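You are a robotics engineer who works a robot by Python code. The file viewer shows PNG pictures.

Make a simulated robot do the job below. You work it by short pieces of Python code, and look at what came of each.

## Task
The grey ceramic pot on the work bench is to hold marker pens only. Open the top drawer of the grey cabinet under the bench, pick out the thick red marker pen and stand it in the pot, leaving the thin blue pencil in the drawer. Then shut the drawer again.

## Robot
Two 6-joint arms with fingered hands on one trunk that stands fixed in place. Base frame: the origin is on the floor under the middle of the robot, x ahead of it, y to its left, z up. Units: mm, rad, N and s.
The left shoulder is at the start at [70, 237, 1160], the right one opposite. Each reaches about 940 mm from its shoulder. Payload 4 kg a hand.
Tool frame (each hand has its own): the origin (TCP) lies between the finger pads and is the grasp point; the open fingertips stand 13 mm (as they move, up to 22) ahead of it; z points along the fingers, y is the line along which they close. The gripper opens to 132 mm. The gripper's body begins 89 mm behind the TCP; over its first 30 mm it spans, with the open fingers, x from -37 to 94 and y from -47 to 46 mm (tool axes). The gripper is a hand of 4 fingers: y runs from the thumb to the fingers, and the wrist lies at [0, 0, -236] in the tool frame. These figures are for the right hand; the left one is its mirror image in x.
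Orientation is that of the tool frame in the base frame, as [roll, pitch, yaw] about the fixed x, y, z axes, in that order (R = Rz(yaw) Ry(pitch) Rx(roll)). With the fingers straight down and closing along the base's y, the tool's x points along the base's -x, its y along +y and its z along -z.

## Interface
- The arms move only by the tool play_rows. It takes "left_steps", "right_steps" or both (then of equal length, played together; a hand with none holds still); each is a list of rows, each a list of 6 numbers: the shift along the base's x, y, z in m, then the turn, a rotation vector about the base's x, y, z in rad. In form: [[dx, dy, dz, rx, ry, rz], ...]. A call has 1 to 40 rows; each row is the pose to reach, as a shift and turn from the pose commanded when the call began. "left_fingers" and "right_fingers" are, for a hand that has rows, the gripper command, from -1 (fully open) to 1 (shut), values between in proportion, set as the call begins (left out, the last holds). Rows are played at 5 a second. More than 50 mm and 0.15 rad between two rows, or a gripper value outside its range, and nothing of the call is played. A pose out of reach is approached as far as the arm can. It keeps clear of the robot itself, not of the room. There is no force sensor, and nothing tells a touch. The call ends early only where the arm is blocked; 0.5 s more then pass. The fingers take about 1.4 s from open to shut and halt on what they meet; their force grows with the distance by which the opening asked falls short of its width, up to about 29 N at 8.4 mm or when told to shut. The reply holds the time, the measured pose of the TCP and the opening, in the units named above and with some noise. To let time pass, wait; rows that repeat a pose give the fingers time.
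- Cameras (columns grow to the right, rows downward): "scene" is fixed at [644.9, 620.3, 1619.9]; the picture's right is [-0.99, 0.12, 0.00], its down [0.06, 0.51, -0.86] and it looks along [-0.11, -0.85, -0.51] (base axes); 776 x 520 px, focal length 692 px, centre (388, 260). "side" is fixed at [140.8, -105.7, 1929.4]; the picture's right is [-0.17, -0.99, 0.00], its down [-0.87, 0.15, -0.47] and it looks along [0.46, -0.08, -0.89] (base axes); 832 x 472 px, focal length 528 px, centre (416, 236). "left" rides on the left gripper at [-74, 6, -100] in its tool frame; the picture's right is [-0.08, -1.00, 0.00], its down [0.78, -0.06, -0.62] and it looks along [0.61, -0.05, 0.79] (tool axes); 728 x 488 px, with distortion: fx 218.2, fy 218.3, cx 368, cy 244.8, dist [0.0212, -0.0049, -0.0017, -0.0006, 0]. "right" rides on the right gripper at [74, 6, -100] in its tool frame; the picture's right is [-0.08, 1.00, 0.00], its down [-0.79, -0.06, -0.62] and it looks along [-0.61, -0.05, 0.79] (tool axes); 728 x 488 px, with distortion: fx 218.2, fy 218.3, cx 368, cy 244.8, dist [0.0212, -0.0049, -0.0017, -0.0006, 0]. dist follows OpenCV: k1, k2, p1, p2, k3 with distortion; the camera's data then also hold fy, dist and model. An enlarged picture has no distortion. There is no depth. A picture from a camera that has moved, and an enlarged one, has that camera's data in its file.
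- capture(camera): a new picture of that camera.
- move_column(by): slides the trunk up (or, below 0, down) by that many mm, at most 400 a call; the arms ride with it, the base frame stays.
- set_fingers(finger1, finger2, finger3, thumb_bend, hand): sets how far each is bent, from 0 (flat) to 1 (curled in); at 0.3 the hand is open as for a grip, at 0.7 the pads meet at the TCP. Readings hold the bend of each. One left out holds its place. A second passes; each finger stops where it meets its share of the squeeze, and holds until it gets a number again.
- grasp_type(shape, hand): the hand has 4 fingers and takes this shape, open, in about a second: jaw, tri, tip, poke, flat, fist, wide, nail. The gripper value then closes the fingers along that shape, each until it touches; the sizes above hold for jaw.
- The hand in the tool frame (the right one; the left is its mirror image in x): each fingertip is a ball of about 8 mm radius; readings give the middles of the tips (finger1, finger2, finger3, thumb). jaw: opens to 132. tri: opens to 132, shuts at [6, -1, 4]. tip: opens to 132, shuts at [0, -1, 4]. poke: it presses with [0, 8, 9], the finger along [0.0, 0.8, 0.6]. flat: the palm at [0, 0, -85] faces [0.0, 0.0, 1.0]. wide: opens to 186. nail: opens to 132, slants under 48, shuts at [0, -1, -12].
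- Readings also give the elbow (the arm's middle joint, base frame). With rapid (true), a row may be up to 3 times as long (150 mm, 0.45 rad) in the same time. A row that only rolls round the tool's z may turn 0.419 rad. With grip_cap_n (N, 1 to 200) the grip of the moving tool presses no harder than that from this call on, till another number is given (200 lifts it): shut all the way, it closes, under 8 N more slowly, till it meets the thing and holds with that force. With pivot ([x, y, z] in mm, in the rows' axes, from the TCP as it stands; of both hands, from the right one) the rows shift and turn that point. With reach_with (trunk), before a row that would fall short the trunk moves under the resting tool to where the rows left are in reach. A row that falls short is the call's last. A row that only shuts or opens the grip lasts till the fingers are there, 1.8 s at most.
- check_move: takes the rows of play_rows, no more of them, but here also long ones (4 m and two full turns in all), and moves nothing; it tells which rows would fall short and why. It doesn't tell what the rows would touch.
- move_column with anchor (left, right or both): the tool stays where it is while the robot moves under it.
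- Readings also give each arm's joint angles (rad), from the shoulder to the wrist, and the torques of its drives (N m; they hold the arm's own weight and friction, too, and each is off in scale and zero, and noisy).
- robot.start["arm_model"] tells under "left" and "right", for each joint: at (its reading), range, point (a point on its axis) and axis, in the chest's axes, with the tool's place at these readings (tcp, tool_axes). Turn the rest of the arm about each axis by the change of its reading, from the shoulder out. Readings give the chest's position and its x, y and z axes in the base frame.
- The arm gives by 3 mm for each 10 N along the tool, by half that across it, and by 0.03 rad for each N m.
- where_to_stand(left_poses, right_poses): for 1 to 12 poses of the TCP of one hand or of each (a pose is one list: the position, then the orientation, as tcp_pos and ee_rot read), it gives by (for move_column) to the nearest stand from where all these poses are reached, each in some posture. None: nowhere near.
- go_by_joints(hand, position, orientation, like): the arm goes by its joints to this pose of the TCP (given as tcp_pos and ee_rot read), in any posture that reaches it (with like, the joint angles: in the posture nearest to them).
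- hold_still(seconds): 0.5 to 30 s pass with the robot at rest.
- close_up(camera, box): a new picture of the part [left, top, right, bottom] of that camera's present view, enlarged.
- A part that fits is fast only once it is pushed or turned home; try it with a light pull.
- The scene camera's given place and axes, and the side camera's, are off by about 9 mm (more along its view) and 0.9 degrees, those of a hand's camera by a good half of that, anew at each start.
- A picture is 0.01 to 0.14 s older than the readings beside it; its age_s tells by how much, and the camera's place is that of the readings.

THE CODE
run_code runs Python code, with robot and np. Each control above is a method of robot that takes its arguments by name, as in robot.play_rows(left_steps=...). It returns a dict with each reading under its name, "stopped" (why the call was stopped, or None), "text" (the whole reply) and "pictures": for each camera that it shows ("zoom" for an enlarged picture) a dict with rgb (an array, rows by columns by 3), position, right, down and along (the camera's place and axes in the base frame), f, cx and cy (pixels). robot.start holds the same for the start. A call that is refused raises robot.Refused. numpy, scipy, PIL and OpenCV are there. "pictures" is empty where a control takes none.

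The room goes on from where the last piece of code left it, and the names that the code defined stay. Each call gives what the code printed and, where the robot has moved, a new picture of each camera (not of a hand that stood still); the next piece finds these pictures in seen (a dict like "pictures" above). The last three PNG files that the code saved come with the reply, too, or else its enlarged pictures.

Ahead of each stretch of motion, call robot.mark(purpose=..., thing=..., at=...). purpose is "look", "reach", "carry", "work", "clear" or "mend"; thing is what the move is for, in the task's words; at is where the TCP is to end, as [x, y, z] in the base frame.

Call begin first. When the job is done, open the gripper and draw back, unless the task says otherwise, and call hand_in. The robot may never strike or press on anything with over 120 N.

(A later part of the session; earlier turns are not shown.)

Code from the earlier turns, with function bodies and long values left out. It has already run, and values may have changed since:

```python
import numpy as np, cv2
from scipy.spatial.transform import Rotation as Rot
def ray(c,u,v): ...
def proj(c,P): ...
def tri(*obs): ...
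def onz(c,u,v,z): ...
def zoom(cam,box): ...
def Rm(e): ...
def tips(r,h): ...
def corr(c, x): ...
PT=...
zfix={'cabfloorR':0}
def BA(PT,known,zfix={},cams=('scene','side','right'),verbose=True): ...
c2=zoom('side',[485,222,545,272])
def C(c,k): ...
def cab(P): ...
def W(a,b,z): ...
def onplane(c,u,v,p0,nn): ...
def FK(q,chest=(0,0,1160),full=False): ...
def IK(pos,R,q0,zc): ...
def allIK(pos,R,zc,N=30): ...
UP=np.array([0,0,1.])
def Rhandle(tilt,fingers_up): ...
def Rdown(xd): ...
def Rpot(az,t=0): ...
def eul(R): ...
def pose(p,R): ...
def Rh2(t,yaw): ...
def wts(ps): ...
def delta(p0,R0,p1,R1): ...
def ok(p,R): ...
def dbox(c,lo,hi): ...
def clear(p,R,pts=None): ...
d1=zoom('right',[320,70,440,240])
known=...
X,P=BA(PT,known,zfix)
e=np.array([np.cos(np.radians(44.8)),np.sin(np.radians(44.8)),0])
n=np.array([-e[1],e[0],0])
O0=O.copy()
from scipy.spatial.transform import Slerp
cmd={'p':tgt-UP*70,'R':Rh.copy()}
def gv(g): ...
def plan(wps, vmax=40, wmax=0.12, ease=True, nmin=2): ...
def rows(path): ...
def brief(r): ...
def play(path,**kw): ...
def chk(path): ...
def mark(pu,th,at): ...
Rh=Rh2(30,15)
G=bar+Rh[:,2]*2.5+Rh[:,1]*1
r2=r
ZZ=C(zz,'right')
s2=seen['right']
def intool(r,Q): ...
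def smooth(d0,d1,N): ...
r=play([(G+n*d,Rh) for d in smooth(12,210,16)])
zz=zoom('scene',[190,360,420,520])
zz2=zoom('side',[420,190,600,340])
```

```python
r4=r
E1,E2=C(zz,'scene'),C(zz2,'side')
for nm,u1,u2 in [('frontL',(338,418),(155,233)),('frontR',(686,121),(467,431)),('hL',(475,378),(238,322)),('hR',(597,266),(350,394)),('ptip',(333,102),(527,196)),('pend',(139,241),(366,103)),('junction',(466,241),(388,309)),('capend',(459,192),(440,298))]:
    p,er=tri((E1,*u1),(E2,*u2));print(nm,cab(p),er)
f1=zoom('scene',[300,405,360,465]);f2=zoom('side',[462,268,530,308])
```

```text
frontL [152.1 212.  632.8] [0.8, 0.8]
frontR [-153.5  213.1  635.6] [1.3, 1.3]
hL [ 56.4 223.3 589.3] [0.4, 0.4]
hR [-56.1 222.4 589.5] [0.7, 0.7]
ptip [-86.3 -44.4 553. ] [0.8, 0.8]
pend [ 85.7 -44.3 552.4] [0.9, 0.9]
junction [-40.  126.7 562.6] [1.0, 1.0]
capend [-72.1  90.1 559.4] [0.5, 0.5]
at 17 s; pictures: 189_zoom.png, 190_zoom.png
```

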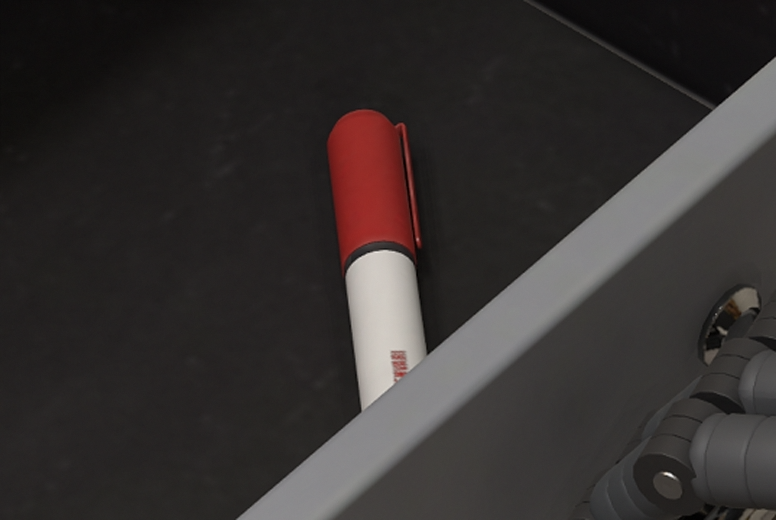

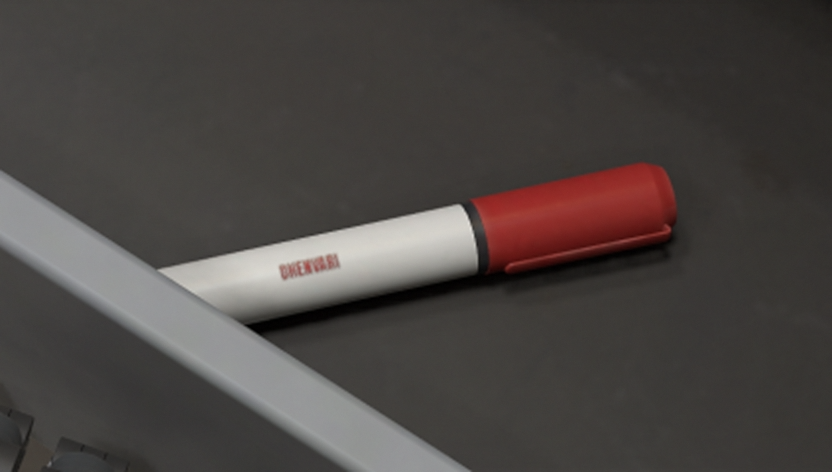

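```python
F1,F2=C(f1,'scene'),C(f2,'side')
for zax in (556,558,560):
    print(zax,'side',[cab(onz(F2,u,v,zax)) for u,v in ((672,196),(478,238),(250,288))],'scene',[cab(onz(F1,u,v,zax)) for u,v in ((361,135),(380,270),(391,370))])
# finger joints from hand camera
S2=C(s2,'right');R2=Rm(r2['right_ee_rot']);p2=np.array(r2['right_tcp_pos'])
for nm,uv,x in (('dist',(446,203),34),('mid',(508,243),35),('tdist',(301,256),11),('tmid',(238,301),13)):
    print(nm,intool(r2,onplane(S2,*uv,p2+R2[:,0]*x,R2[:,0])))
# drawer walls
print('floor edge R',[cab(onz(E1,u,v,549)) for u,v in ((368,57),(588,186))],'L',[cab(onz(E2,u,v,549)) for u,v in ((300,103),(193,242))])
print('front top',[cab(onz(E2,u,v,637)) for u,v in ((158,226),(148,237),(472,427),(465,437))])
```

```text
556 side [array([-72. ,  88.8, 556. ]), array([-40.1, 124.5, 556. ]), array([ -2.8, 166.3, 556. ])] scene [array([-71.3,  90.2, 556. ]), array([-40.6, 125. , 556. ]), array([-18.5, 148.9, 556. ])]
558 side [array([-72.1,  89.7, 558. ]), array([-40.2, 125.3, 558. ]), array([ -3.1, 167.1, 558. ])] scene [array([-69.8,  91.7, 558. ]), array([-39.2, 126.4, 558. ]), array([-17. , 150.2, 558. ])]
560 side [array([-72.2,  90.6, 560. ]), array([-40.4, 126.2, 560. ]), array([ -3.3, 167.9, 560. ])] scene [array([-68.3,  93.2, 560. ]), array([-37.8, 127.8, 560. ]), array([-15.6, 151.6, 560. ])]
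dist [ 34.   32.2 -16.9]
mid [ 35.   42.1 -45.1]
tdist [ 11.  -32.9 -17.1]
tmid [ 13.  -49.8 -43.9]
floor edge R [array([-138.8,  -61.8,  549. ]), array([-138.3,  144.9,  549. ])] L [array([137.,  -9., 549.]), array([138.8, 168.4, 549. ])]
front top [array([152.4, 207.5, 637. ]), array([153.5, 220.9, 637. ]), array([-154.7,  207.2,  637. ]), array([-154.2,  217.6,  637. ])]
at 17 s; pictures: none, as the robot has not moved
```

```python
u=0.665*e+0.746*n;u/=np.linalg.norm(u)
cap=W(-71.8,89.5,557)
Rg=Rdown(u)
def hand_spheres(g):
    t=g/2+5;S=[]
    for x in(-23,0,23):
        S+=[((x,t,5),8.5),((x,t*.75+17,-17),11),((x,t*.45+33,-45),12)]
    S+=[((0,-t-3,3),9),((0,-t*.75-18,-17),12),((0,-t*.45-41,-44),14)]
    S+=[((0,0,-120),48),((76,6,-102),20),((-55,0,-135),24),((0,0,-180),42),((0,0,-236),52)]
    return S
def obstacles(pull):
    return {'top':((-328,-700,828),(1500,41,862)),'apron':((-300,-700,710),(1500,14,830)),'cab':((-180,-500,0),(180,0,660)),'front':((-156,pull-17,535),(156,pull,637)),'bar':((-58,pull,582),(58,pull+46,595)),'wR':((-145,0,540),(-138,pull,620)),'wL':((138,0,540),(145,pull,620))}
def clearance(p,R,g,pull=222,skip=()):
    best=(1e9,)
    for k,(lo,hi) in obstacles(pull).items():
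        if k in skip:continue
        for h,rad in hand_spheres(g):
            d=dbox(cab(p+R@np.array(h)),lo,hi)-rad
            if d<best[0]:best=(round(float(d),1),k,h)
    return best
sl=Slerp([0,1],Rot.from_matrix([Rh,Rg]));RS=lambda s:sl(s).as_matrix()
Gp=cap+u*31
pre=[(G+n*d,Rh) for d in (215,222)]
save=dict(cmd);cmd['p']=pre[-1][0]
rest=plan([(W(-8,282,603),Rh),(W(-16,281,655),RS(.2)),(W(-28,225,684),RS(.6)),(W(-43,148,664),RS(.95)),(W(-50,118,615),Rg)],vmax=30,wmax=.12)
cmd.update(save);path=pre+rest
q=np.array(r4['right_joint angles'])
for p,R in path:
    q,er=IK(p,R,q,1090);print(cab(p),clearance(p,R,30),q)
chk(path)
```

```text
[ -1.3 252.4 588. ] (-0.7, 'bar', (23, 20.0, 5)) [-0.15 -0.07  0.    1.73 -0.77 -0.73  0.83]
[ -1.3 259.4 588. ] (-0.7, 'bar', (23, 20.0, 5)) [-0.16 -0.09  0.    1.75 -0.78 -0.73  0.83]
[ -5.1 273.8 594.6] (5.9, 'bar', (23, 20.0, 5)) [-0.2  -0.12  0.    1.8  -0.79 -0.73  0.81]
[ -9.7 283.1 613.7] (15.4, 'bar', (0, -23.0, 3)) [-0.22 -0.12  0.    1.9  -0.68 -0.81  0.66]
[-13.6 282.7 641.6] (27.9, 'bar', (0, -23.0, 3)) [-0.19 -0.08  0.    2.01 -0.5  -1.    0.47]
[-16.9 279.7 658.4] (38.7, 'front', (-23, 20.0, 5)) [-0.14 -0.02  0.    2.06 -0.36 -1.19  0.37]
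[-19.7 271.2 668.4] (39.6, 'front', (-23, 20.0, 5)) [-0.07  0.07  0.    2.07 -0.23 -1.35  0.32]
[-22.2 257.9 676.5] (40.9, 'front', (-23, 20.0, 5)) [ 0.01  0.16  0.    2.05 -0.09 -1.49  0.29]
[-24.9 241.9 681.9] (37.8, 'front', (0, -23.0, 3)) [ 0.1   0.25  0.    1.99  0.05 -1.6   0.26]
[-27.9 225.5 684. ] (30.8, 'front', (0, -23.0, 3)) [ 0.18  0.31  0.    1.91  0.16 -1.68  0.22]
[-31.5 207.  682.4] (26.3, 'front', (0, -23.0, 3)) [ 0.27  0.36  0.    1.8   0.26 -1.74  0.16]
[-35.6 185.2 677.9] (24.1, 'front', (0, -23.0, 3)) [ 0.36  0.38  0.    1.65  0.32 -1.79  0.07]
[-39.8 163.5 671.1] (29.0, 'front', (0, -23.0, 3)) [ 0.46  0.39  0.    1.48  0.35 -1.81 -0.03]
[-43.6 145.2 662.2] (40.0, 'front', (0, -23.0, 3)) [ 0.55  0.39  0.    1.31  0.34 -1.83 -0.14]
[-47.  130.3 642.1] (43.5, 'top', (0, 0, -236)) [ 0.59  0.39  0.    1.17  0.33 -1.77 -0.19]
[-49.1 121.7 623.9] (30.2, 'top', (0, 0, -236)) [ 0.62  0.38  0.    1.07  0.31 -1.71 -0.23]
[-50. 118. 615.] (25.0, 'top', (0, 0, -236)) [ 0.64  0.38  0.    1.02  0.3  -1.69 -0.25]
every row is in reach
right fingertips at the last pose, as now bent (base frame): [[633.0, -422.0, 611.0], [632.0, -445.0, 610.0], [623.0, -469.0, 615.0], [623.0, -446.0, 615.0]]
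at 17 s; pictures: scene, side
```

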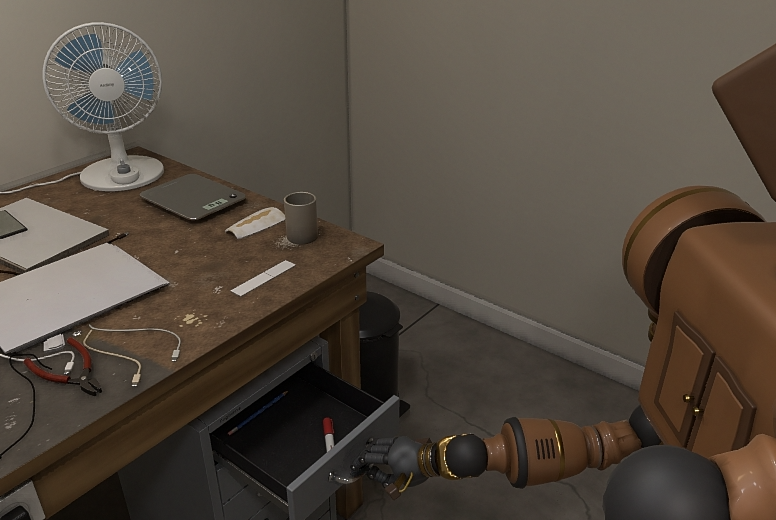

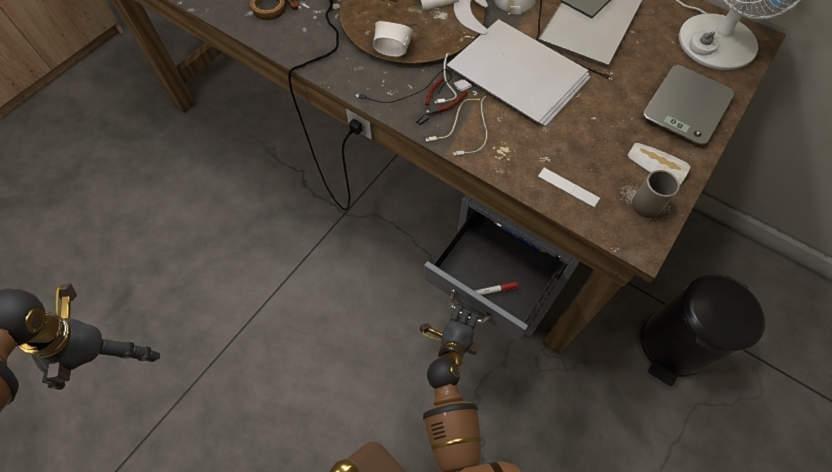

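```python
mark('clear','handle of the top drawer',G+n*224)
r=play([(G+n*d,Rh) for d in (217,224)],right_fingers=gv(36))
if not r['stopped'] and r['right_finger_gap']>30:
    mark('reach','red marker pen',Gp+UP*5)
    r=play(rest)
    r5=r
    g1=zoom('right',[260,40,480,260]);g2=zoom('scene',[270,370,400,500])
```

```text
t 18.5 stopped None tcp [560.7, -309.8, 587.8] cab [ -1.5 261.4 587.8] err [-0.1 -0.1 -0.2] rot err [ 1.  0. -3.] gap 34.9
 tips [[23.4, 24.0, 5.0], [0.1, 23.3, 5.8], [-22.8, 18.1, 3.6], [0.1, -27.2, 2.6]] bend [0.6, 0.61, 0.64, 0.58]
 q [-0.168, -0.093, 0.0, 1.752, -0.784, -0.724, 0.831] tau [8.5, -2.3, 0.4, 8.84, -0.54, 0.53, -0.12] chest [1.0, -0.5, 1090.9]
t 22.0 stopped None tcp [625.3, -445.4, 615.2] cab [-51.2 119.7 615.2] err [-2.   0.4  0.2] rot err [-2.  0. -3.] gap 35.9
 tips [[22.9, 25.3, 5.1], [0.4, 26.6, 5.4], [-23.6, 25.6, 5.0], [0.3, -29.0, 4.3]] bend [0.59, 0.59, 0.59, 0.59]
 q [0.632, 0.38, 0.0, 1.03, 0.307, -1.689, -0.246] tau [23.24, 9.23, 0.38, 7.75, 0.03, 0.0, -0.13] chest [1.1, -0.6, 1090.8]
at 22 s; pictures: scene, right, side, 195_zoom.png, 196_zoom.png
```

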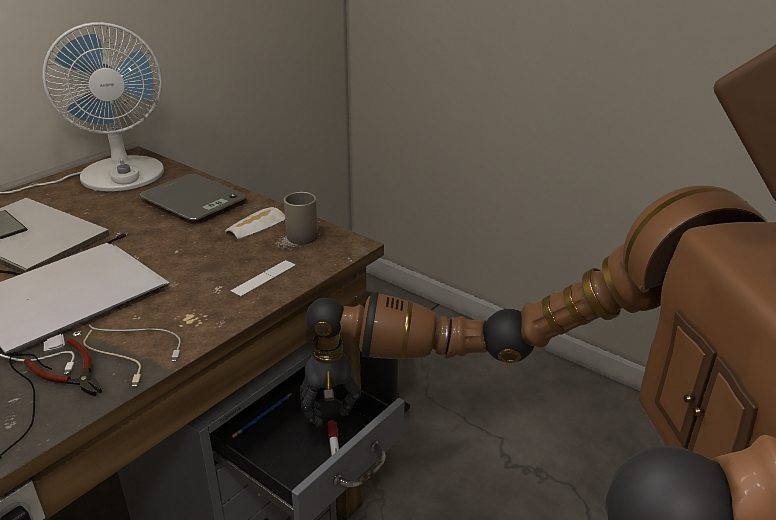

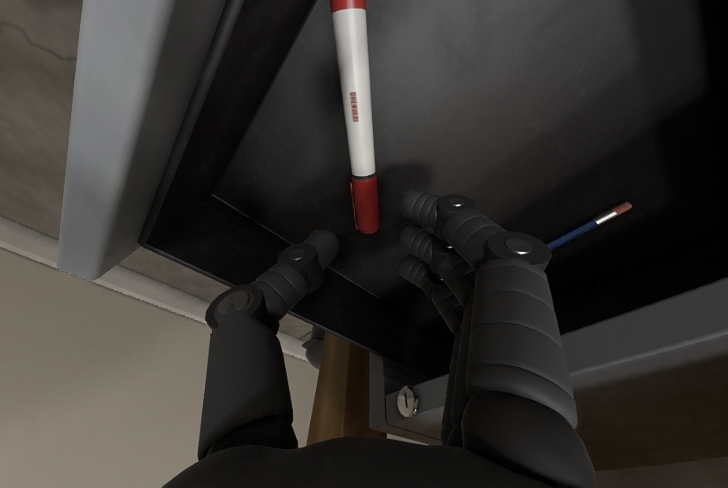

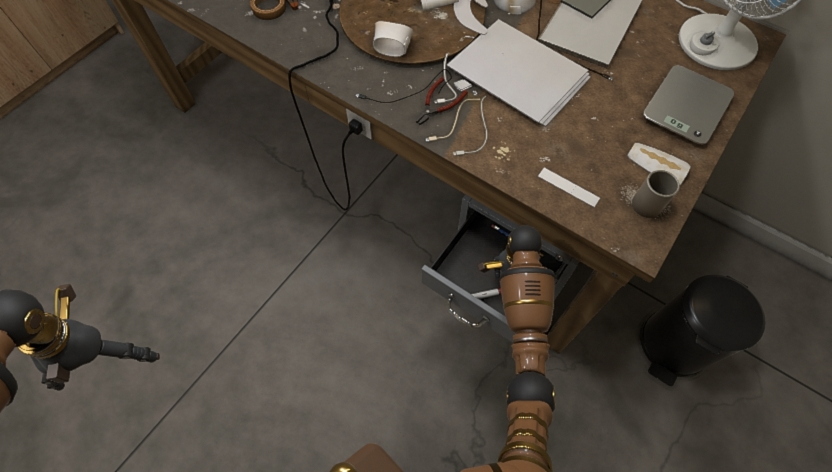

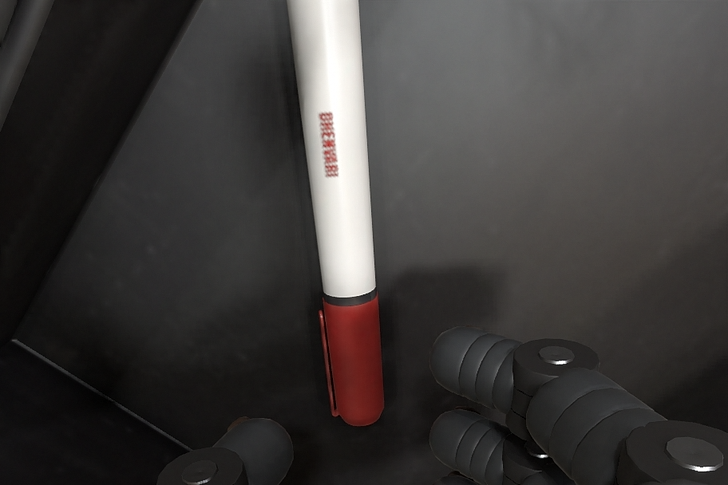

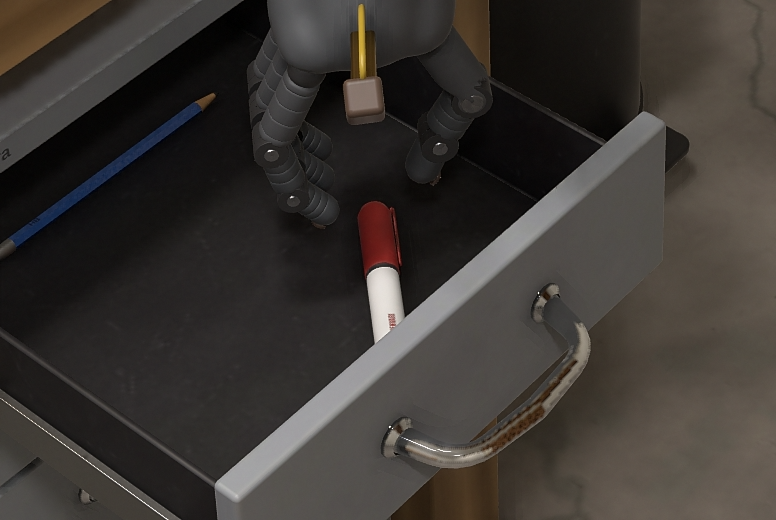

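```python
s5=seen['right']
g3=zoom('right',[300,0,400,70]);g4=zoom('right',[560,180,660,250]);g5=zoom('scene',[215,380,305,445])
G1,G2,S5=C(g1,'right'),C(g2,'scene'),C(s5,'right')
print('lock pred',proj(S5,P['lock']))
print('tips pred',[proj(G1,t) for t in tips(r5,'right')],[proj(G2,t) for t in tips(r5,'right')])
for nm,u1,u2 in [('logo top',(326,113),None),('logo bot',(333,177),(392,314)),('band top',(350,296),(383,266)),('clip end',(321,312),(400,264))]:
    if u2:p,er=tri((G1,*u1),(G2,*u2));print(nm,cab(p),er)
for zax in (555,557,559):
    print(zax,[cab(onz(G1,uu,v,zax)) for uu,v in ((361,420),(350,308),(337,160),(323,0))],[cab(onz(G2,uu,v,zax)) for uu,v in ((373,214),(383,278),(388,325))])
print([cab(onplane(G2,*uv,W(0,0,589),UP)) for uv in ((396,438),(546,303))])
```

```text
lock pred [405.3  401.99]
tips pred [array([457.87, 356.38]), array([458.76, 434.36]), array([451.53, 502.73]), array([245.78, 449.78])] [array([321.67, 208.97]), array([315.58, 178.76]), array([313.79, 145.87]), array([423.1 , 165.12])]
logo bot [-18.1 162.7 562.6] [1.8, 1.8]
band top [-38.5 137.7 564.4] [2.0, 2.0]
clip end [-51.2 138.5 556.2] [1.5, 1.5]
555 [array([-72.6,  97.6, 555. ]), array([-42.7, 131.3, 555. ]), array([-14.1, 163. , 555. ]), array([  8. , 187.4, 555. ])] [array([-71.4, 102.7, 555. ]), array([-40.4, 138.2, 555. ]), array([-17.9, 162.2, 555. ])]
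557 [array([-71.6,  98.6, 557. ]), array([-42.1, 131.8, 557. ]), array([-13.8, 163.1, 557. ]), array([  7.9, 187.2, 557. ])] [array([-70. , 104.1, 557. ]), array([-39. , 139.6, 557. ]), array([-16.5, 163.5, 557. ])]
559 [array([-70.6,  99.4, 559. ]), array([-41.4, 132.3, 559. ]), array([-13.6, 163.2, 559. ]), array([  7.9, 187. , 559. ])] [array([-68.5, 105.6, 559. ]), array([-37.6, 141. , 559. ]), array([-15.2, 164.9, 559. ])]
[array([ 55.7, 235.7, 589. ]), array([-54.9, 236.1, 589. ])]
at 22 s; pictures: 198_zoom.png, 199_zoom.png, 200_zoom.png
```

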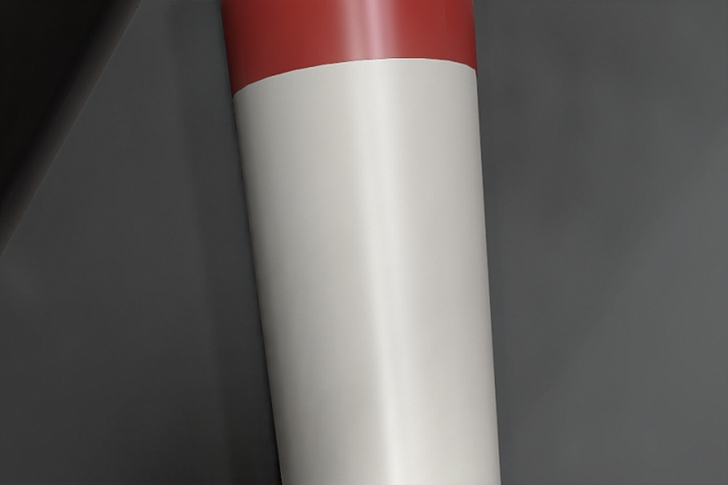

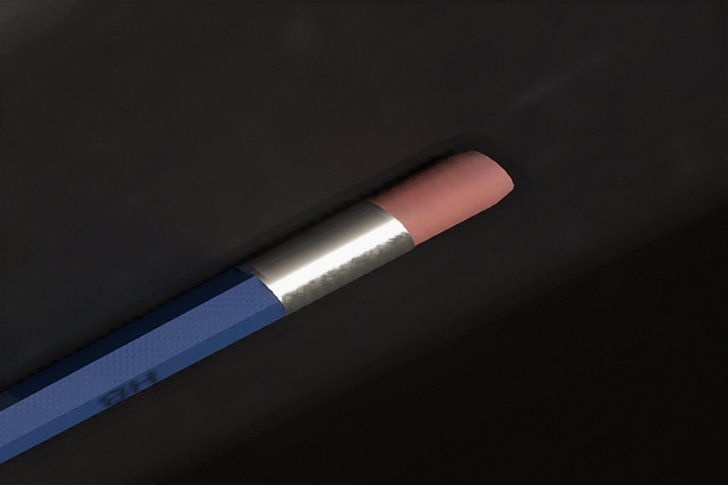

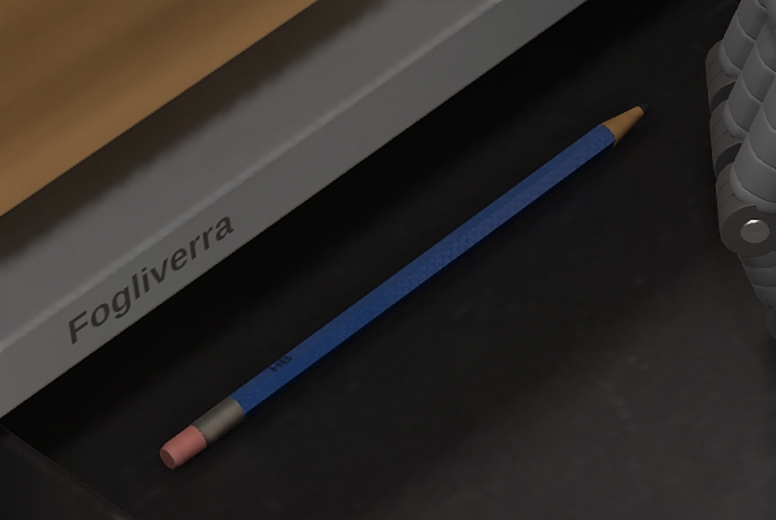

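```python
t5=tips(r5,'right');t2=tips(r2,'right')
g6=zoom('right',[380,375,440,430])
known2=known+[('right',g1,(463,358),t5[0]),('right',g1,(462,437),t5[1]),('right',g1,(258,452),t5[3]),('scene',g2,(321,209),t5[0]),('scene',g2,(319,177),t5[1]),('scene',g2,(316,144),t5[2]),('scene',g2,(423,166),t5[3])]
PT2=dict(PT)
PT2['lock']=PT['lock']+[('right',s5,(407,402))]
PT2['baseL']=PT['baseL']+[('right',s2,(409,139))]
PT2['eraser']=[('right',g4,(493,170)),('scene',g5,(168,459))]
PT2['ferr']=[('right',g4,(264,288)),('scene',g5,(238,408))]
PT2['logo']=[('right',g1,(333,177)),('scene',g2,(392,314))]
PT2['band']=[('right',g1,(350,296)),('scene',g2,(383,266))]
X2,P2=BA(PT2,known2,zfix)
print({k:cab(P2[k]) for k in P2})
G1,G2,G3=corr(g1,X2['right']),corr(g2,X2['scene']),corr(g3,X2['right'])
for zax in (555,557,559):
    print(zax,[cab(onz(G1,uu,v,zax)) for uu,v in ((361,420),(350,308),(337,160),(323,0))],cab(onz(G3,355,82,zax)),[cab(onz(G2,uu,v,zax)) for uu,v in ((373,214),(383,278),(388,325))])
print('barrel width',np.linalg.norm(onz(G3,233,95,557)-onz(G3,477,70,557)))
```

```text
cost 17.903782059163788 max 1.8363945942983926
scene [-0.29 -0.17 -0.66] [ 8.   3.4 -0.7]
side [-0.46  0.04  0.14] [ 3.5  5.3 -1. ]
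right [-0.03 -0.26 -0.28] [-2.8 -4.9 -1. ]
s_fr [ 701.5 -647.   861.1]
s_nr [ 681.2 -626.7  861.3]
s_nl [ 787.  -521.2  860.5]
s_fl [ 807.7 -541.9  860.8]
tcorner [ 487.3 -699.4  858.9]
screw [ 550.2 -672.9  739.7]
baseL [ 786.  -455.9  586.4]
baseR [ 707.9 -533.7  587.1]
lock [ 654.3 -585.9  647.5]
cornerL [ 873.9 -369.6  655.2]
pot [ 665.2 -749.   954.3]
Tbtn [ 830.8 -938.4  878.8]
cabfloorR [ 621.9 -622.2    0.8]
bar [ 717.8 -467.1  586.6]
eraser [ 830.8 -456.6  552. ]
ferr [ 813.5 -471.9  552.7]
logo [ 618.  -391.2  562.5]
band [ 621.2 -423.1  564.5]
{'s_fr': array([-139.1,  -77.1,  861.1]), 's_nr': array([-139.3,  -48.3,  861.3]), 's_nl': array([ 10.2, -48. , 860.5]), 's_fl': array([ 10.3, -77.3, 860.8]), 'tcorner': array([-328.1,   36.7,  858.9]), 'screw': array([-264.8,   11.2,  739.7]), 'baseL': array([ 55.5,  -1. , 586.4]), 'baseR': array([-54.8,  -1.1, 587.1]), 'lock': array([-129.6,   -0.5,  647.5]), 'cornerL': array([178.6,  -1.7, 655.2]), 'pot': array([-236.7, -123.8,  954.3]), 'Tbtn': array([-252.8, -374.9,  878.8]), 'cabfloorR': array([-178.2,   -3.4,    0.8]), 'bar': array([ -0.8,  39.1, 586.6]), 'eraser': array([ 86.8, -33. , 552. ]), 'ferr': array([ 63.7, -31.8, 552.7]), 'logo': array([-18.2, 163.3, 562.5]), 'band': array([-38.4, 138.4, 564.5])}
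555 [array([-73.2,  99.1, 555. ]), array([-43.4, 132.9, 555. ]), array([-15. , 164.4, 555. ]), array([  6.9, 188.7, 555. ])] [ 13.5 196.2 555. ] [array([-70.3, 102.7, 555. ]), array([-39.4, 138.2, 555. ]), array([-16.9, 162.1, 555. ])]
557 [array([-72.2, 100.1, 557. ]), array([-42.8, 133.4, 557. ]), array([-14.8, 164.4, 557. ]), array([  6.9, 188.5, 557. ])] [ 13.3 195.9 557. ] [array([-68.9, 104.2, 557. ]), array([-37.9, 139.5, 557. ]), array([-15.6, 163.5, 557. ])]
559 [array([-71.1, 101. , 559. ]), array([-42.2, 133.9, 559. ]), array([-14.5, 164.6, 559. ]), array([  6.9, 188.3, 559. ])] [ 13.2 195.6 559. ] [array([-67.4, 105.5, 559. ]), array([-36.5, 141. , 559. ]), array([-14.3, 164.8, 559. ])]
barrel width 16.81903683330298
at 22 s; pictures: 201_zoom.png
```

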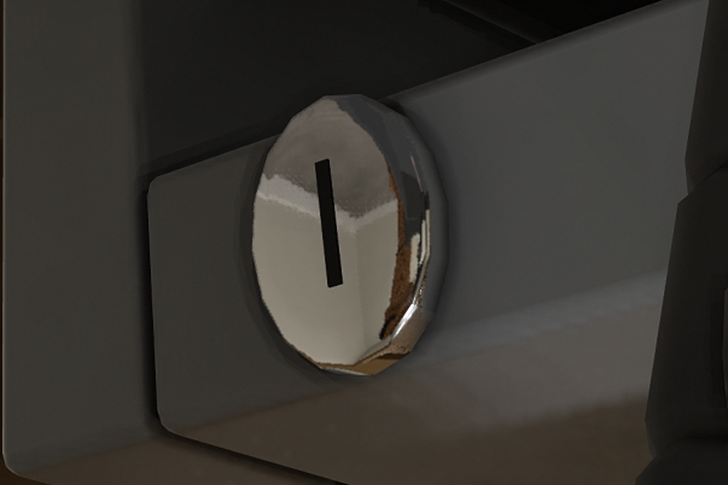

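```python
X=X2
cap=W(-71.6,101.1,556.3)
Rg2=Rg@Rot.from_rotvec([np.radians(-2),0,0]).as_matrix()
print('thumb/finger dz',(Rg2@np.array([0,-18,2.5]))[2],(Rg2@np.array([0,16,4.5]))[2])
Gp=cap+u*30+Rg[:,1]*1.5;Gp[2]=561
print(cab(Gp),clearance(Gp,Rg2,36,236))
p_=cmd['p']
path=[]
for s,z in ((.4,603),(.85,586),(1,572),(1,564),(1,561)):
    p=p_+(Gp-p_)*s;p[2]=z;path.append((p,Rg2))
r=play(path);r6=r
h1=zoom('right',[290,130,450,290]);h2=zoom('scene',[290,390,380,470])
```

```text
thumb/finger dz -3.1266680081927567 -3.9388667743459154
[-50.5 122.5 561. ] (28.9, 'front', (76, 6, -102))
t 23.3 stopped None tcp [623.3, -443.5, 564.5] cab [-51.2 122.5 564.5] err [-0.5 -0.5  3.5] rot err [ 1. -2. -3.] gap 36.6
 tips [[22.9, 25.3, 5.1], [0.4, 26.6, 5.4], [-23.6, 25.6, 5.0], [-0.2, -28.0, 2.3]] bend [0.59, 0.59, 0.59, 0.59]
 q [0.595, 0.363, 0.0, 0.942, 0.309, -1.534, -0.264] tau [19.52, 6.19, 0.38, 5.85, 0.25, 0.43, -0.11] chest [-0.4, 0.3, 1090.2]
at 23 s; pictures: scene, right, side, 203_zoom.png, 204_zoom.png
```

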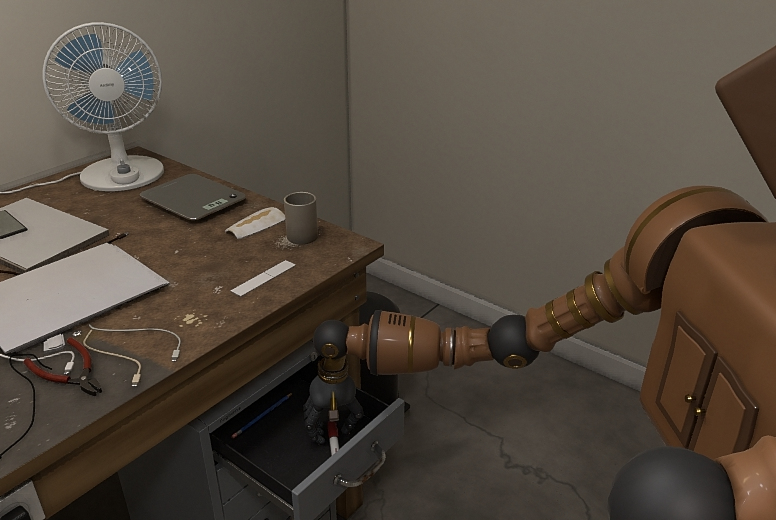

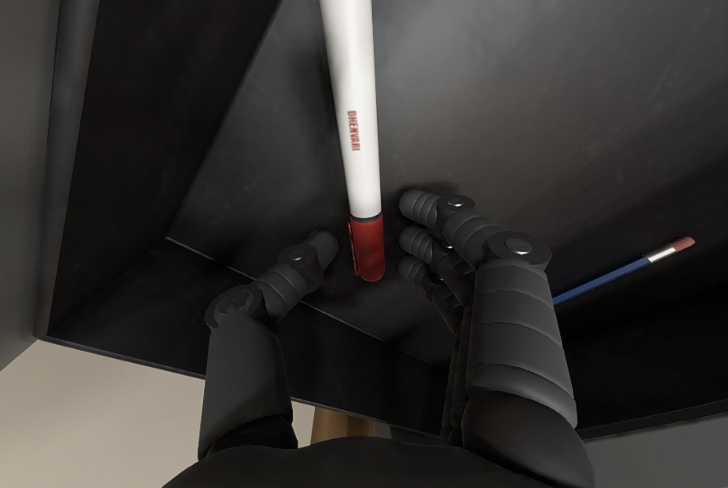

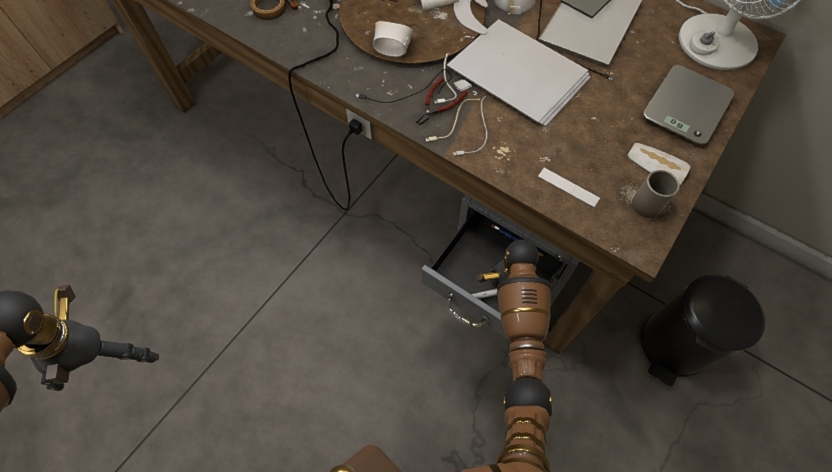

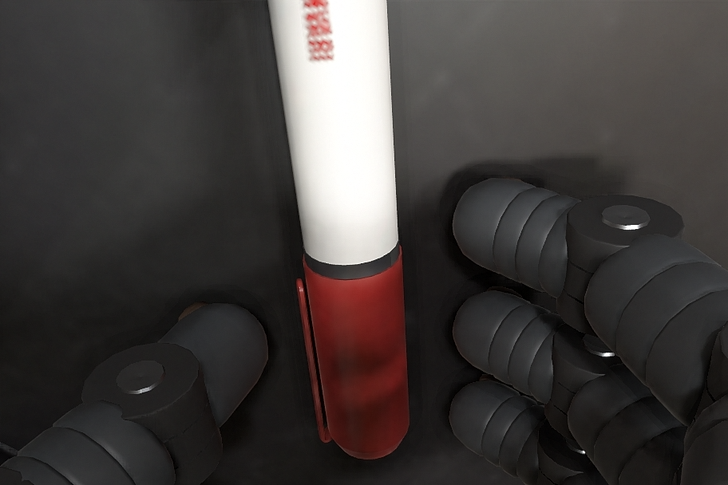

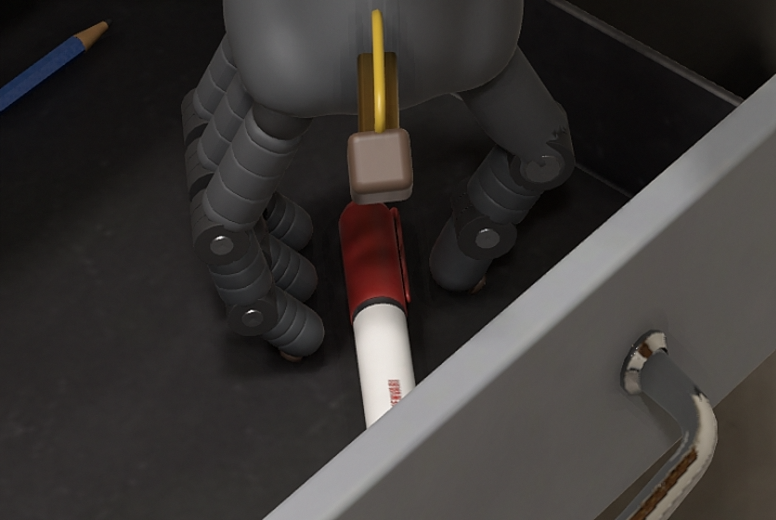

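```python
H1=C(h1,'right')
pb,er=tri((H1,352,264),(C(g1,'right'),350,296));print('band',cab(pb),er,intool(r6,pb))
Gp2=Gp+UP*2.3
r=play([(Gp2,Rg2)]*4,right_fingers=1.0,grip_cap_n=10);r7=r
h3=zoom('right',[290,130,450,290]);h4=zoom('scene',[290,390,380,470])
```

```text
band [-35.6 140.5 573.7] [0.6, 0.6] [23.9 -0.  -9.2]
t 24.5 stopped None tcp [623.8, -443.1, 565.0] cab [-50.6 122.4 565. ] err [ 0.  -0.1  1.7] rot err [1. 0. 1.] gap 15.4
 tips [[22.5, 14.1, 5.3], [-0.4, 15.1, 4.8], [-23.1, 14.7, 4.6], [0.2, -20.2, 4.1]] bend [0.66, 0.66, 0.66, 0.64]
 q [0.595, 0.361, 0.0, 0.946, 0.307, -1.539, -0.264] tau [20.7, 8.04, 0.24, 6.52, 0.04, 0.17, -0.11] chest [-0.2, 0.3, 1089.9]
at 24 s; pictures: scene, right, side, 207_zoom.png, 208_zoom.png
```

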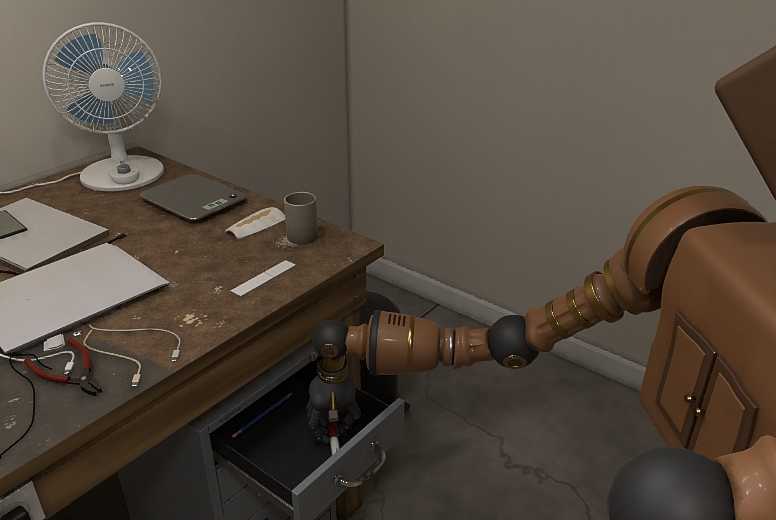

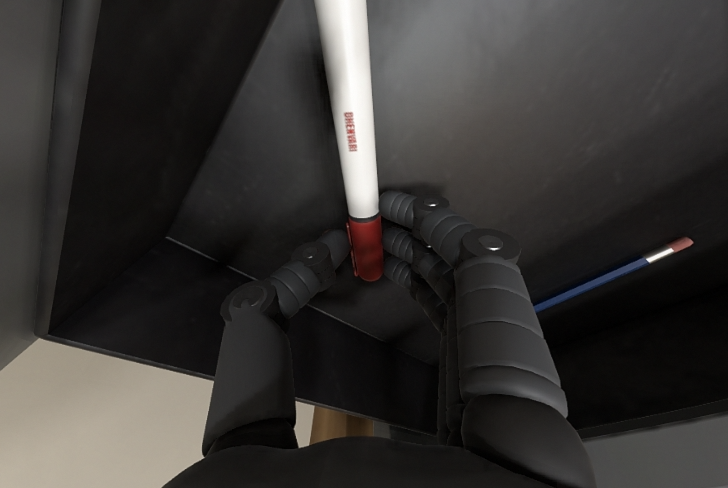

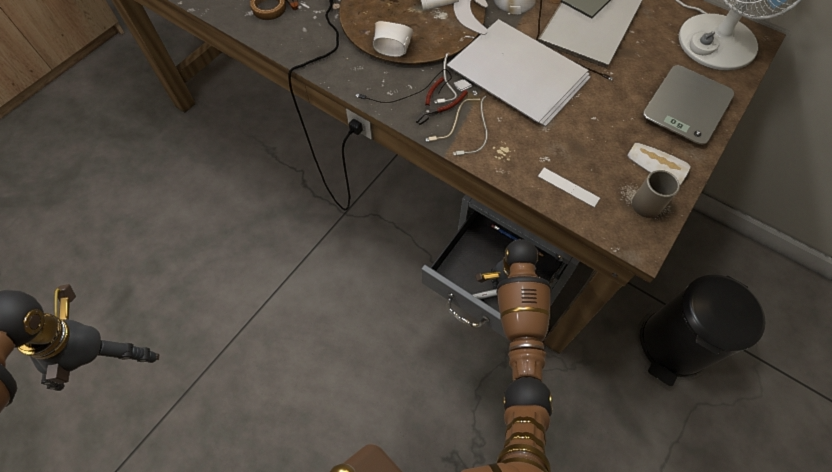

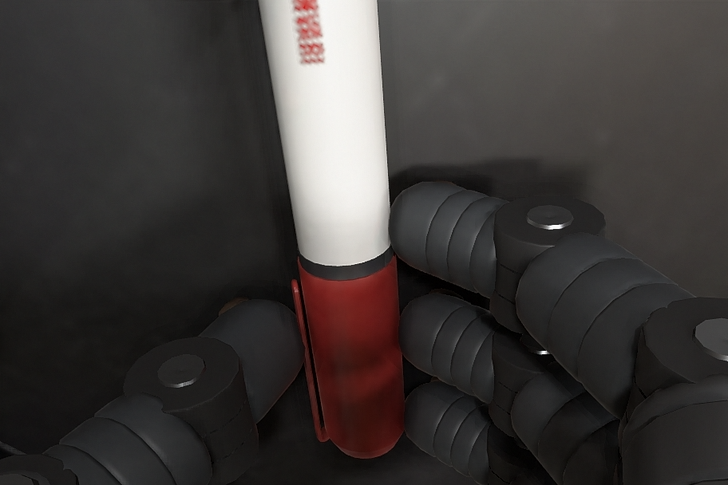

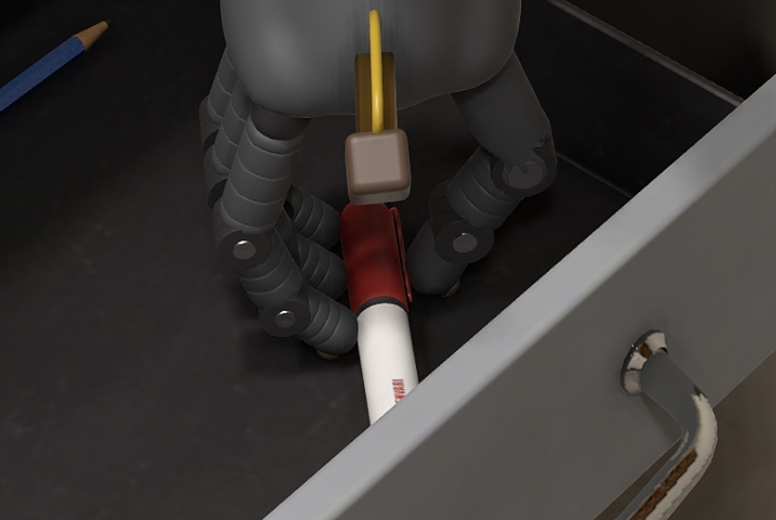

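```python
pot=(P2['pot']+P['pot'])/2;print(pot,cab(pot))
def Rplace(az,t):
    d=np.array([np.cos(az),np.sin(az),0]);z=d*np.cos(t)-UP*np.sin(t);x=-UP*np.cos(t)-d*np.sin(t);return np.array([x,np.cross(z,x),z]).T
az=np.radians(-50);th=np.radians(10);Rp=Rplace(az,th);dv=np.array([np.cos(az),np.sin(az),0])
pen0=np.array([0,-2.5,7.]);Ltail=110
tail_t=pen0+np.array([Ltail,0,0])
above=pot+UP*38-Rp@tail_t
print('above',above,cab(above))
sl2=Slerp([0,1],Rot.from_matrix([Rg2,Rp]));RP=lambda s:sl2(s).as_matrix()
lift=[(np.r_[Gp[:2],z],Rg2) for z in (569,577,589,606,630,657)]
save=dict(cmd);cmd['p']=lift[-1][0]
carry=plan([(W(-60,140,715),RP(.03)),(W(-92,172,820),RP(.28)),(W(-145,160,965),RP(.62)),(W(-205,50,1085),RP(.9)),(above,Rp)],vmax=40,wmax=.12)
cmd.update(save)
_hs=hand_spheres
def hand_spheres_pen(g): return _hs(g)+[((x,-2.5,7),9.5) for x in (-25,30,60,85,105)]
hand_spheres=hand_spheres_pen
q=np.array(r7['right_joint angles'])
for p,R in lift+carry:
    q,er=IK(p,R,q,1090);pts=FK(q,(0,0,1090),True)[2]
    fa=min(dbox(cab(pts[3]+(pts[5]-pts[3])*s),(-328,-700,828),(1500,41,862))-60 for s in np.linspace(0,.85,6))
    print(cab(p),clearance(p,R,18,236),'forearm',round(fa),'tail',cab(p+R@tail_t),q)
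print(len(lift+carry));chk(lift+carry)
```

```text
[ 664.95 -748.61  954.69] [-236.7 -123.4  954.7]
above [ 674.72 -756.35 1102.24] [-235.2 -135.8 1102.2]
[-50.5 122.5 569. ] (7.1, 'front', (105, -2.5, 7)) forearm 72 tail [ 21.  206.1 561.9] [ 0.59  0.36  0.    0.96  0.31 -1.55 -0.26]
[-50.5 122.5 577. ] (7.1, 'front', (105, -2.5, 7)) forearm 71 tail [ 21.  206.1 569.9] [ 0.59  0.37  0.    0.99  0.31 -1.58 -0.25]
[-50.5 122.5 589. ] (7.1, 'front', (105, -2.5, 7)) forearm 70 tail [ 21.  206.1 581.9] [ 0.59  0.38  0.    1.02  0.32 -1.61 -0.25]
[-50.5 122.5 606. ] (7.1, 'front', (105, -2.5, 7)) forearm 70 tail [ 21.  206.1 598.9] [ 0.59  0.39  0.    1.07  0.33 -1.65 -0.24]
[-50.5 122.5 630. ] (7.1, 'front', (105, -2.5, 7)) forearm 70 tail [ 21.  206.1 622.9] [ 0.59  0.4   0.    1.13  0.34 -1.72 -0.22]
[-50.5 122.5 657. ] (11.5, 'front', (105, -2.5, 7)) forearm 71 tail [ 21.  206.1 649.9] [ 0.61  0.41  0.    1.18  0.35 -1.78 -0.21]
[-52.9 128.4 676. ] (22.8, 'front', (105, -2.5, 7)) forearm 82 tail [ 18.2 212.2 667.5] [ 0.59  0.42  0.    1.26  0.36 -1.84 -0.19]
[-59.4 139.3 712.5] (40.9, 'top', (-55, 0, -135)) forearm 106 tail [ 10.8 223.6 701.1] [ 0.58  0.44  0.    1.4   0.37 -1.94 -0.16]
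[-69.5 149.5 746.3] (66.6, 'top', (-55, 0, -135)) forearm 143 tail [ -3.3 234.8 724. ] [ 0.54  0.45  0.    1.57  0.31 -2.01 -0.18]
[-80.5 160.6 778.6] (78.5, 'top', (-23, 39.3, -45)) forearm 179 tail [-19.  245.5 744.8] [ 0.46  0.49  0.    1.75  0.28 -2.01 -0.19]
[-89.9 170.  810.6] (91.6, 'top', (-23, 27.5, -17)) forearm 213 tail [-33.5 253.3 765.7] [ 0.41  0.52  0.    1.9   0.24 -2.01 -0.21]
[-98.  175.4 843.9] (99.6, 'top', (-23, 14.0, 5)) forearm 242 tail [-47.1 255.9 788.3] [ 0.38  0.54  0.    2.02  0.17 -2.01 -0.27]
[-109.8  176.4  878.1] (104.6, 'top', (-23, 14.0, 5)) forearm 266 tail [-64.9 252.7 812.4] [ 0.37  0.57  0.    2.12  0.09 -2.01 -0.34]
[-123.7  173.2  912.1] (116.4, 'top', (-23, 14.0, 5)) forearm 285 tail [-84.8 244.2 837.1] [ 0.39  0.51  0.    2.17 -0.13 -2.01 -0.51]
[-137.3  166.4  944.8] (132.9, 'top', (-25, -2.5, 7)) forearm 295 tail [-104.7  230.7  861.4] [ 0.42  0.48  0.    2.2  -0.27 -2.01 -0.65]
[-148.8  155.7  975.5] (143.7, 'top', (30, -2.5, 7)) forearm 292 tail [-122.2  213.1  885.2] [ 0.45  0.56  0.    2.22 -0.23 -2.01 -0.69]
[-161.6  137.1 1008.9] (142.7, 'top', (85, -2.5, 7)) forearm 278 tail [-140.2  187.7  913.3] [ 0.5   0.69  0.    2.22 -0.12 -2.01 -0.68]
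[-175.8  111.8 1041.7] (130.3, 'top', (105, -2.5, 7)) forearm 265 tail [-159.5  155.   941.6] [ 0.57  0.76  0.    2.17 -0.07 -2.   -0.73]
[-190.2   82.8 1068.6] (121.7, 'top', (105, -2.5, 7)) forearm 262 tail [-179.   118.2  964.8] [ 0.56  0.88  0.    2.13  0.01 -1.88 -0.71]
[-203.7   53.  1084.2] (116.6, 'top', (105, -2.5, 7)) forearm 267 tail [-197.3   80.2  977.6] [ 0.51  1.01  0.    2.08  0.07 -1.72 -0.65]
[-214.7   22.3 1090.3] (116.1, 'top', (105, -2.5, 7)) forearm 264 tail [-210.2   46.   982.8] [ 0.5   1.07  0.    2.    0.1  -1.6  -0.64]
[-222.8  -12.8 1095.3] (120.4, 'top', (105, -2.5, 7)) forearm 252 tail [-219.8    8.1  987.1] [ 0.52  1.06  0.    1.89  0.09 -1.48 -0.68]
[-228.5  -51.6 1099.1] (123.7, 'top', (105, -2.5, 7)) forearm 233 tail [-227.1  -33.6  990.3] [ 0.58  1.02  0.    1.76  0.05 -1.36 -0.76]
[-232.5  -93.6 1101.5] (125.7, 'top', (105, -2.5, 7)) forearm 212 tail [-232.6  -78.4  992.3] [ 0.67  0.95  0.    1.6   0.   -1.23 -0.85]
[-234.4 -122.2 1102.2] (126.1, 'top', (105, -2.5, 7)) forearm 199 tail [-235.5 -109.   992.7] [ 0.73  0.91  0.    1.48 -0.03 -1.13 -0.91]
[-235.2 -135.8 1102.2] (126.1, 'top', (105, -2.5, 7)) forearm 194 tail [-236.7 -123.4  992.7] [ 0.77  0.89  0.    1.42 -0.04 -1.08 -0.94]
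26
right hand would fall short: row 10, 11, 12, 13, 14, 15, 16, 17, 18, 19, 20 (row 10: joint 5 at its end (1 is at the shoulder); short by 36.0 mm and 0.105 rad; another posture of the arm reaches the last pose; with reach_with the robot looks for a place from which the rows are in reach)
right fingertips at the last pose, as now bent (base frame): [[687.0, -748.0, 1079.0], [689.0, -751.0, 1101.0], [692.0, -754.0, 1124.0], [662.0, -772.0, 1102.0]]
at 24 s; pictures: scene, side
```

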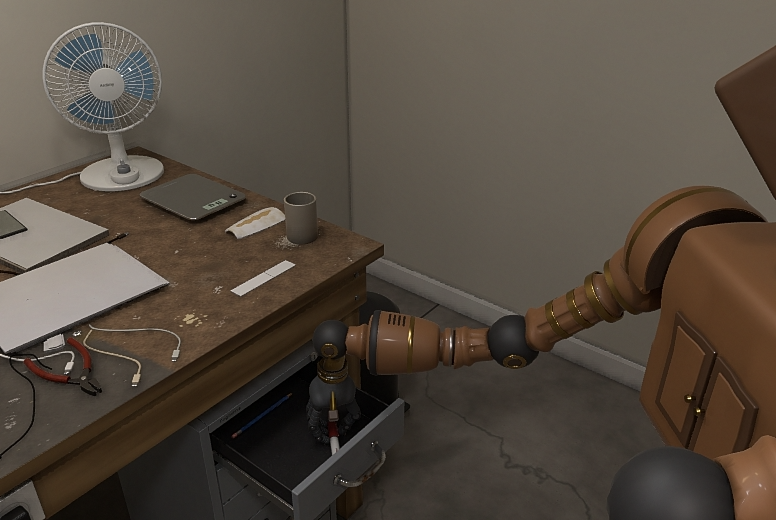

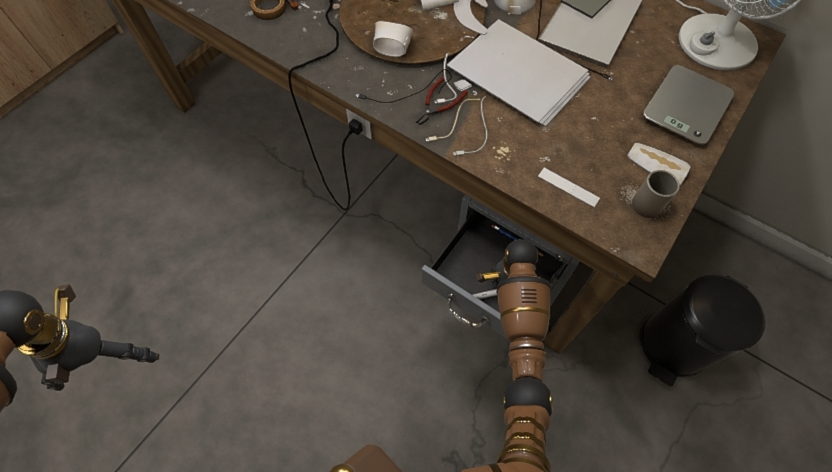

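```python
def tiltout(R,deg): return Rot.from_rotvec(-e*np.radians(deg)).as_matrix()@R
print(cab(O0+tiltout(Rg2,20)[:,2]*100))
lift=[(np.r_[Gp[:2],z],Rg2) for z in (569,577,589,606,630,657)]
save=dict(cmd);cmd['p']=lift[-1][0]
carry=plan([(W(-56,124,705),RP(.16)),(W(-78,126,790),RP(.47)),(W(-120,120,910),RP(.8)),(W(-175,70,1040),RP(.97)),(W(-215,-35,1097),Rp),(above,Rp)],vmax=42,wmax=.125)
cmd.update(save)
q=np.array(r7['right_joint angles'])
for p,R in lift[-1:]+carry:
    q,er=IK(p,R,q,1090);pts=FK(q,(0,0,1090),True)[2]
    fa=min(dbox(cab(pts[3]+(pts[5]-pts[3])*s),(-328,-700,828),(1500,41,862))-60 for s in np.linspace(0,.85,6))
    print(cab(p),clearance(p,R,18,236),'forearm',round(fa),'tail',cab(p+R@tail_t),q)
print(len(lift+carry));chk(lift+carry)
```

```text
[  2.6 -36.4 -93.1]
[-50.5 122.5 657. ] (11.5, 'front', (105, -2.5, 7)) forearm 71 tail [ 21.  206.1 649.9] [ 0.61  0.41  0.    1.18  0.35 -1.78 -0.21]
[-51.5 122.9 669.2] (15.3, 'front', (105, -2.5, 7)) forearm 84 tail [ 18.  207.4 656.2] [ 0.59  0.41  0.    1.26  0.31 -1.8  -0.21]
[-54.3 123.6 693.2] (25.5, 'front', (105, -2.5, 7)) forearm 110 tail [ 10.9 208.9 668.3] [ 0.56  0.39  0.    1.38  0.21 -1.84 -0.24]
[-57.9 124.4 716. ] (36.3, 'front', (105, -2.5, 7)) forearm 135 tail [  2.4 209.1 679.4] [ 0.53  0.37  0.    1.5   0.1  -1.86 -0.29]
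[-62.7 125.1 737.1] (46.6, 'front', (105, -2.5, 7)) forearm 159 tail [ -7.7 207.8 689.2] [ 0.5   0.36  0.    1.6  -0.01 -1.87 -0.34]
[-68.5 125.6 758. ] (57.6, 'front', (105, -2.5, 7)) forearm 181 tail [-19.4 205.  699.4] [ 0.46  0.34  0.    1.69 -0.11 -1.86 -0.41]
[-75.2 126.  780.3] (57.9, 'top', (-23, 27.5, -17)) forearm 202 tail [-32.1 200.7 711.6] [ 0.43  0.32  0.    1.78 -0.21 -1.84 -0.48]
[-82.8 126.2 805.3] (53.8, 'top', (-23, 14.0, 5)) forearm 222 tail [-46.1 195.  727.4] [ 0.4   0.32  0.    1.86 -0.3  -1.82 -0.55]
[-92.7 126.7 832.8] (55.2, 'top', (-23, 14.0, 5)) forearm 240 tail [-62.4 188.5 746.6] [ 0.37  0.32  0.    1.94 -0.38 -1.79 -0.62]
[-103.7  126.2  862.1] (58.9, 'top', (-23, 14.0, 5)) forearm 256 tail [-80.  179.8 768.7] [ 0.34  0.34  0.    2.02 -0.43 -1.75 -0.68]
[-114.6  123.2  892.8] (72.0, 'top', (0, 14.0, 5)) forearm 267 tail [-97.4 167.7 793.4] [ 0.32  0.38  0.    2.09 -0.46 -1.7  -0.73]
[-124.7  116.3  925.3] (77.9, 'top', (30, -2.5, 7)) forearm 272 tail [-112.7  152.9  822. ] [ 0.32  0.45  0.    2.13 -0.45 -1.68 -0.76]
[-137.7  105.4  963. ] (79.2, 'top', (85, -2.5, 7)) forearm 275 tail [-129.2  136.1  857.4] [ 0.34  0.55  0.    2.15 -0.38 -1.68 -0.76]
[-153.2   91.2 1001. ] (72.5, 'top', (105, -2.5, 7)) forearm 273 tail [-148.3  115.8  893.7] [ 0.37  0.68  0.    2.16 -0.29 -1.67 -0.74]
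[-170.3   74.7 1033.2] (74.9, 'top', (105, -2.5, 7)) forearm 268 tail [-168.8   93.   924.5] [ 0.37  0.84  0.    2.16 -0.18 -1.63 -0.68]
[-186.7   52.5 1057.7] (85.6, 'top', (105, -2.5, 7)) forearm 264 tail [-186.6   68.1  948.6] [ 0.38  0.97  0.    2.11 -0.08 -1.58 -0.63]
[-199.7   18.3 1079.8] (103.9, 'top', (105, -2.5, 7)) forearm 256 tail [-200.2   32.6  970.5] [ 0.43  1.03  0.    2.01 -0.02 -1.5  -0.64]
[-210.8  -20.3 1094.5] (118.4, 'top', (105, -2.5, 7)) forearm 242 tail [-212.    -7.4  985. ] [ 0.5   1.02  0.    1.88  0.   -1.4  -0.7 ]
[-221.1  -57.4 1099. ] (122.9, 'top', (105, -2.5, 7)) forearm 226 tail [-222.5  -45.   989.5] [ 0.57  1.    0.    1.75 -0.   -1.29 -0.77]
[-229.2  -96.6 1101.4] (125.3, 'top', (105, -2.5, 7)) forearm 209 tail [-230.6  -84.2  991.9] [ 0.66  0.95  0.    1.59 -0.02 -1.19 -0.85]
[-233.4 -123.2 1102.1] (126.0, 'top', (105, -2.5, 7)) forearm 198 tail [-234.9 -110.8  992.6] [ 0.73  0.91  0.    1.48 -0.03 -1.12 -0.91]
[-235.2 -135.8 1102.2] (126.1, 'top', (105, -2.5, 7)) forearm 194 tail [-236.7 -123.4  992.7] [ 0.77  0.89  0.    1.42 -0.04 -1.08 -0.94]
27
every row is in reach
right fingertips at the last pose, as now bent (base frame): [[687.0, -748.0, 1079.0], [689.0, -751.0, 1101.0], [692.0, -754.0, 1124.0], [662.0, -772.0, 1102.0]]
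at 24 s; pictures: scene, side
```

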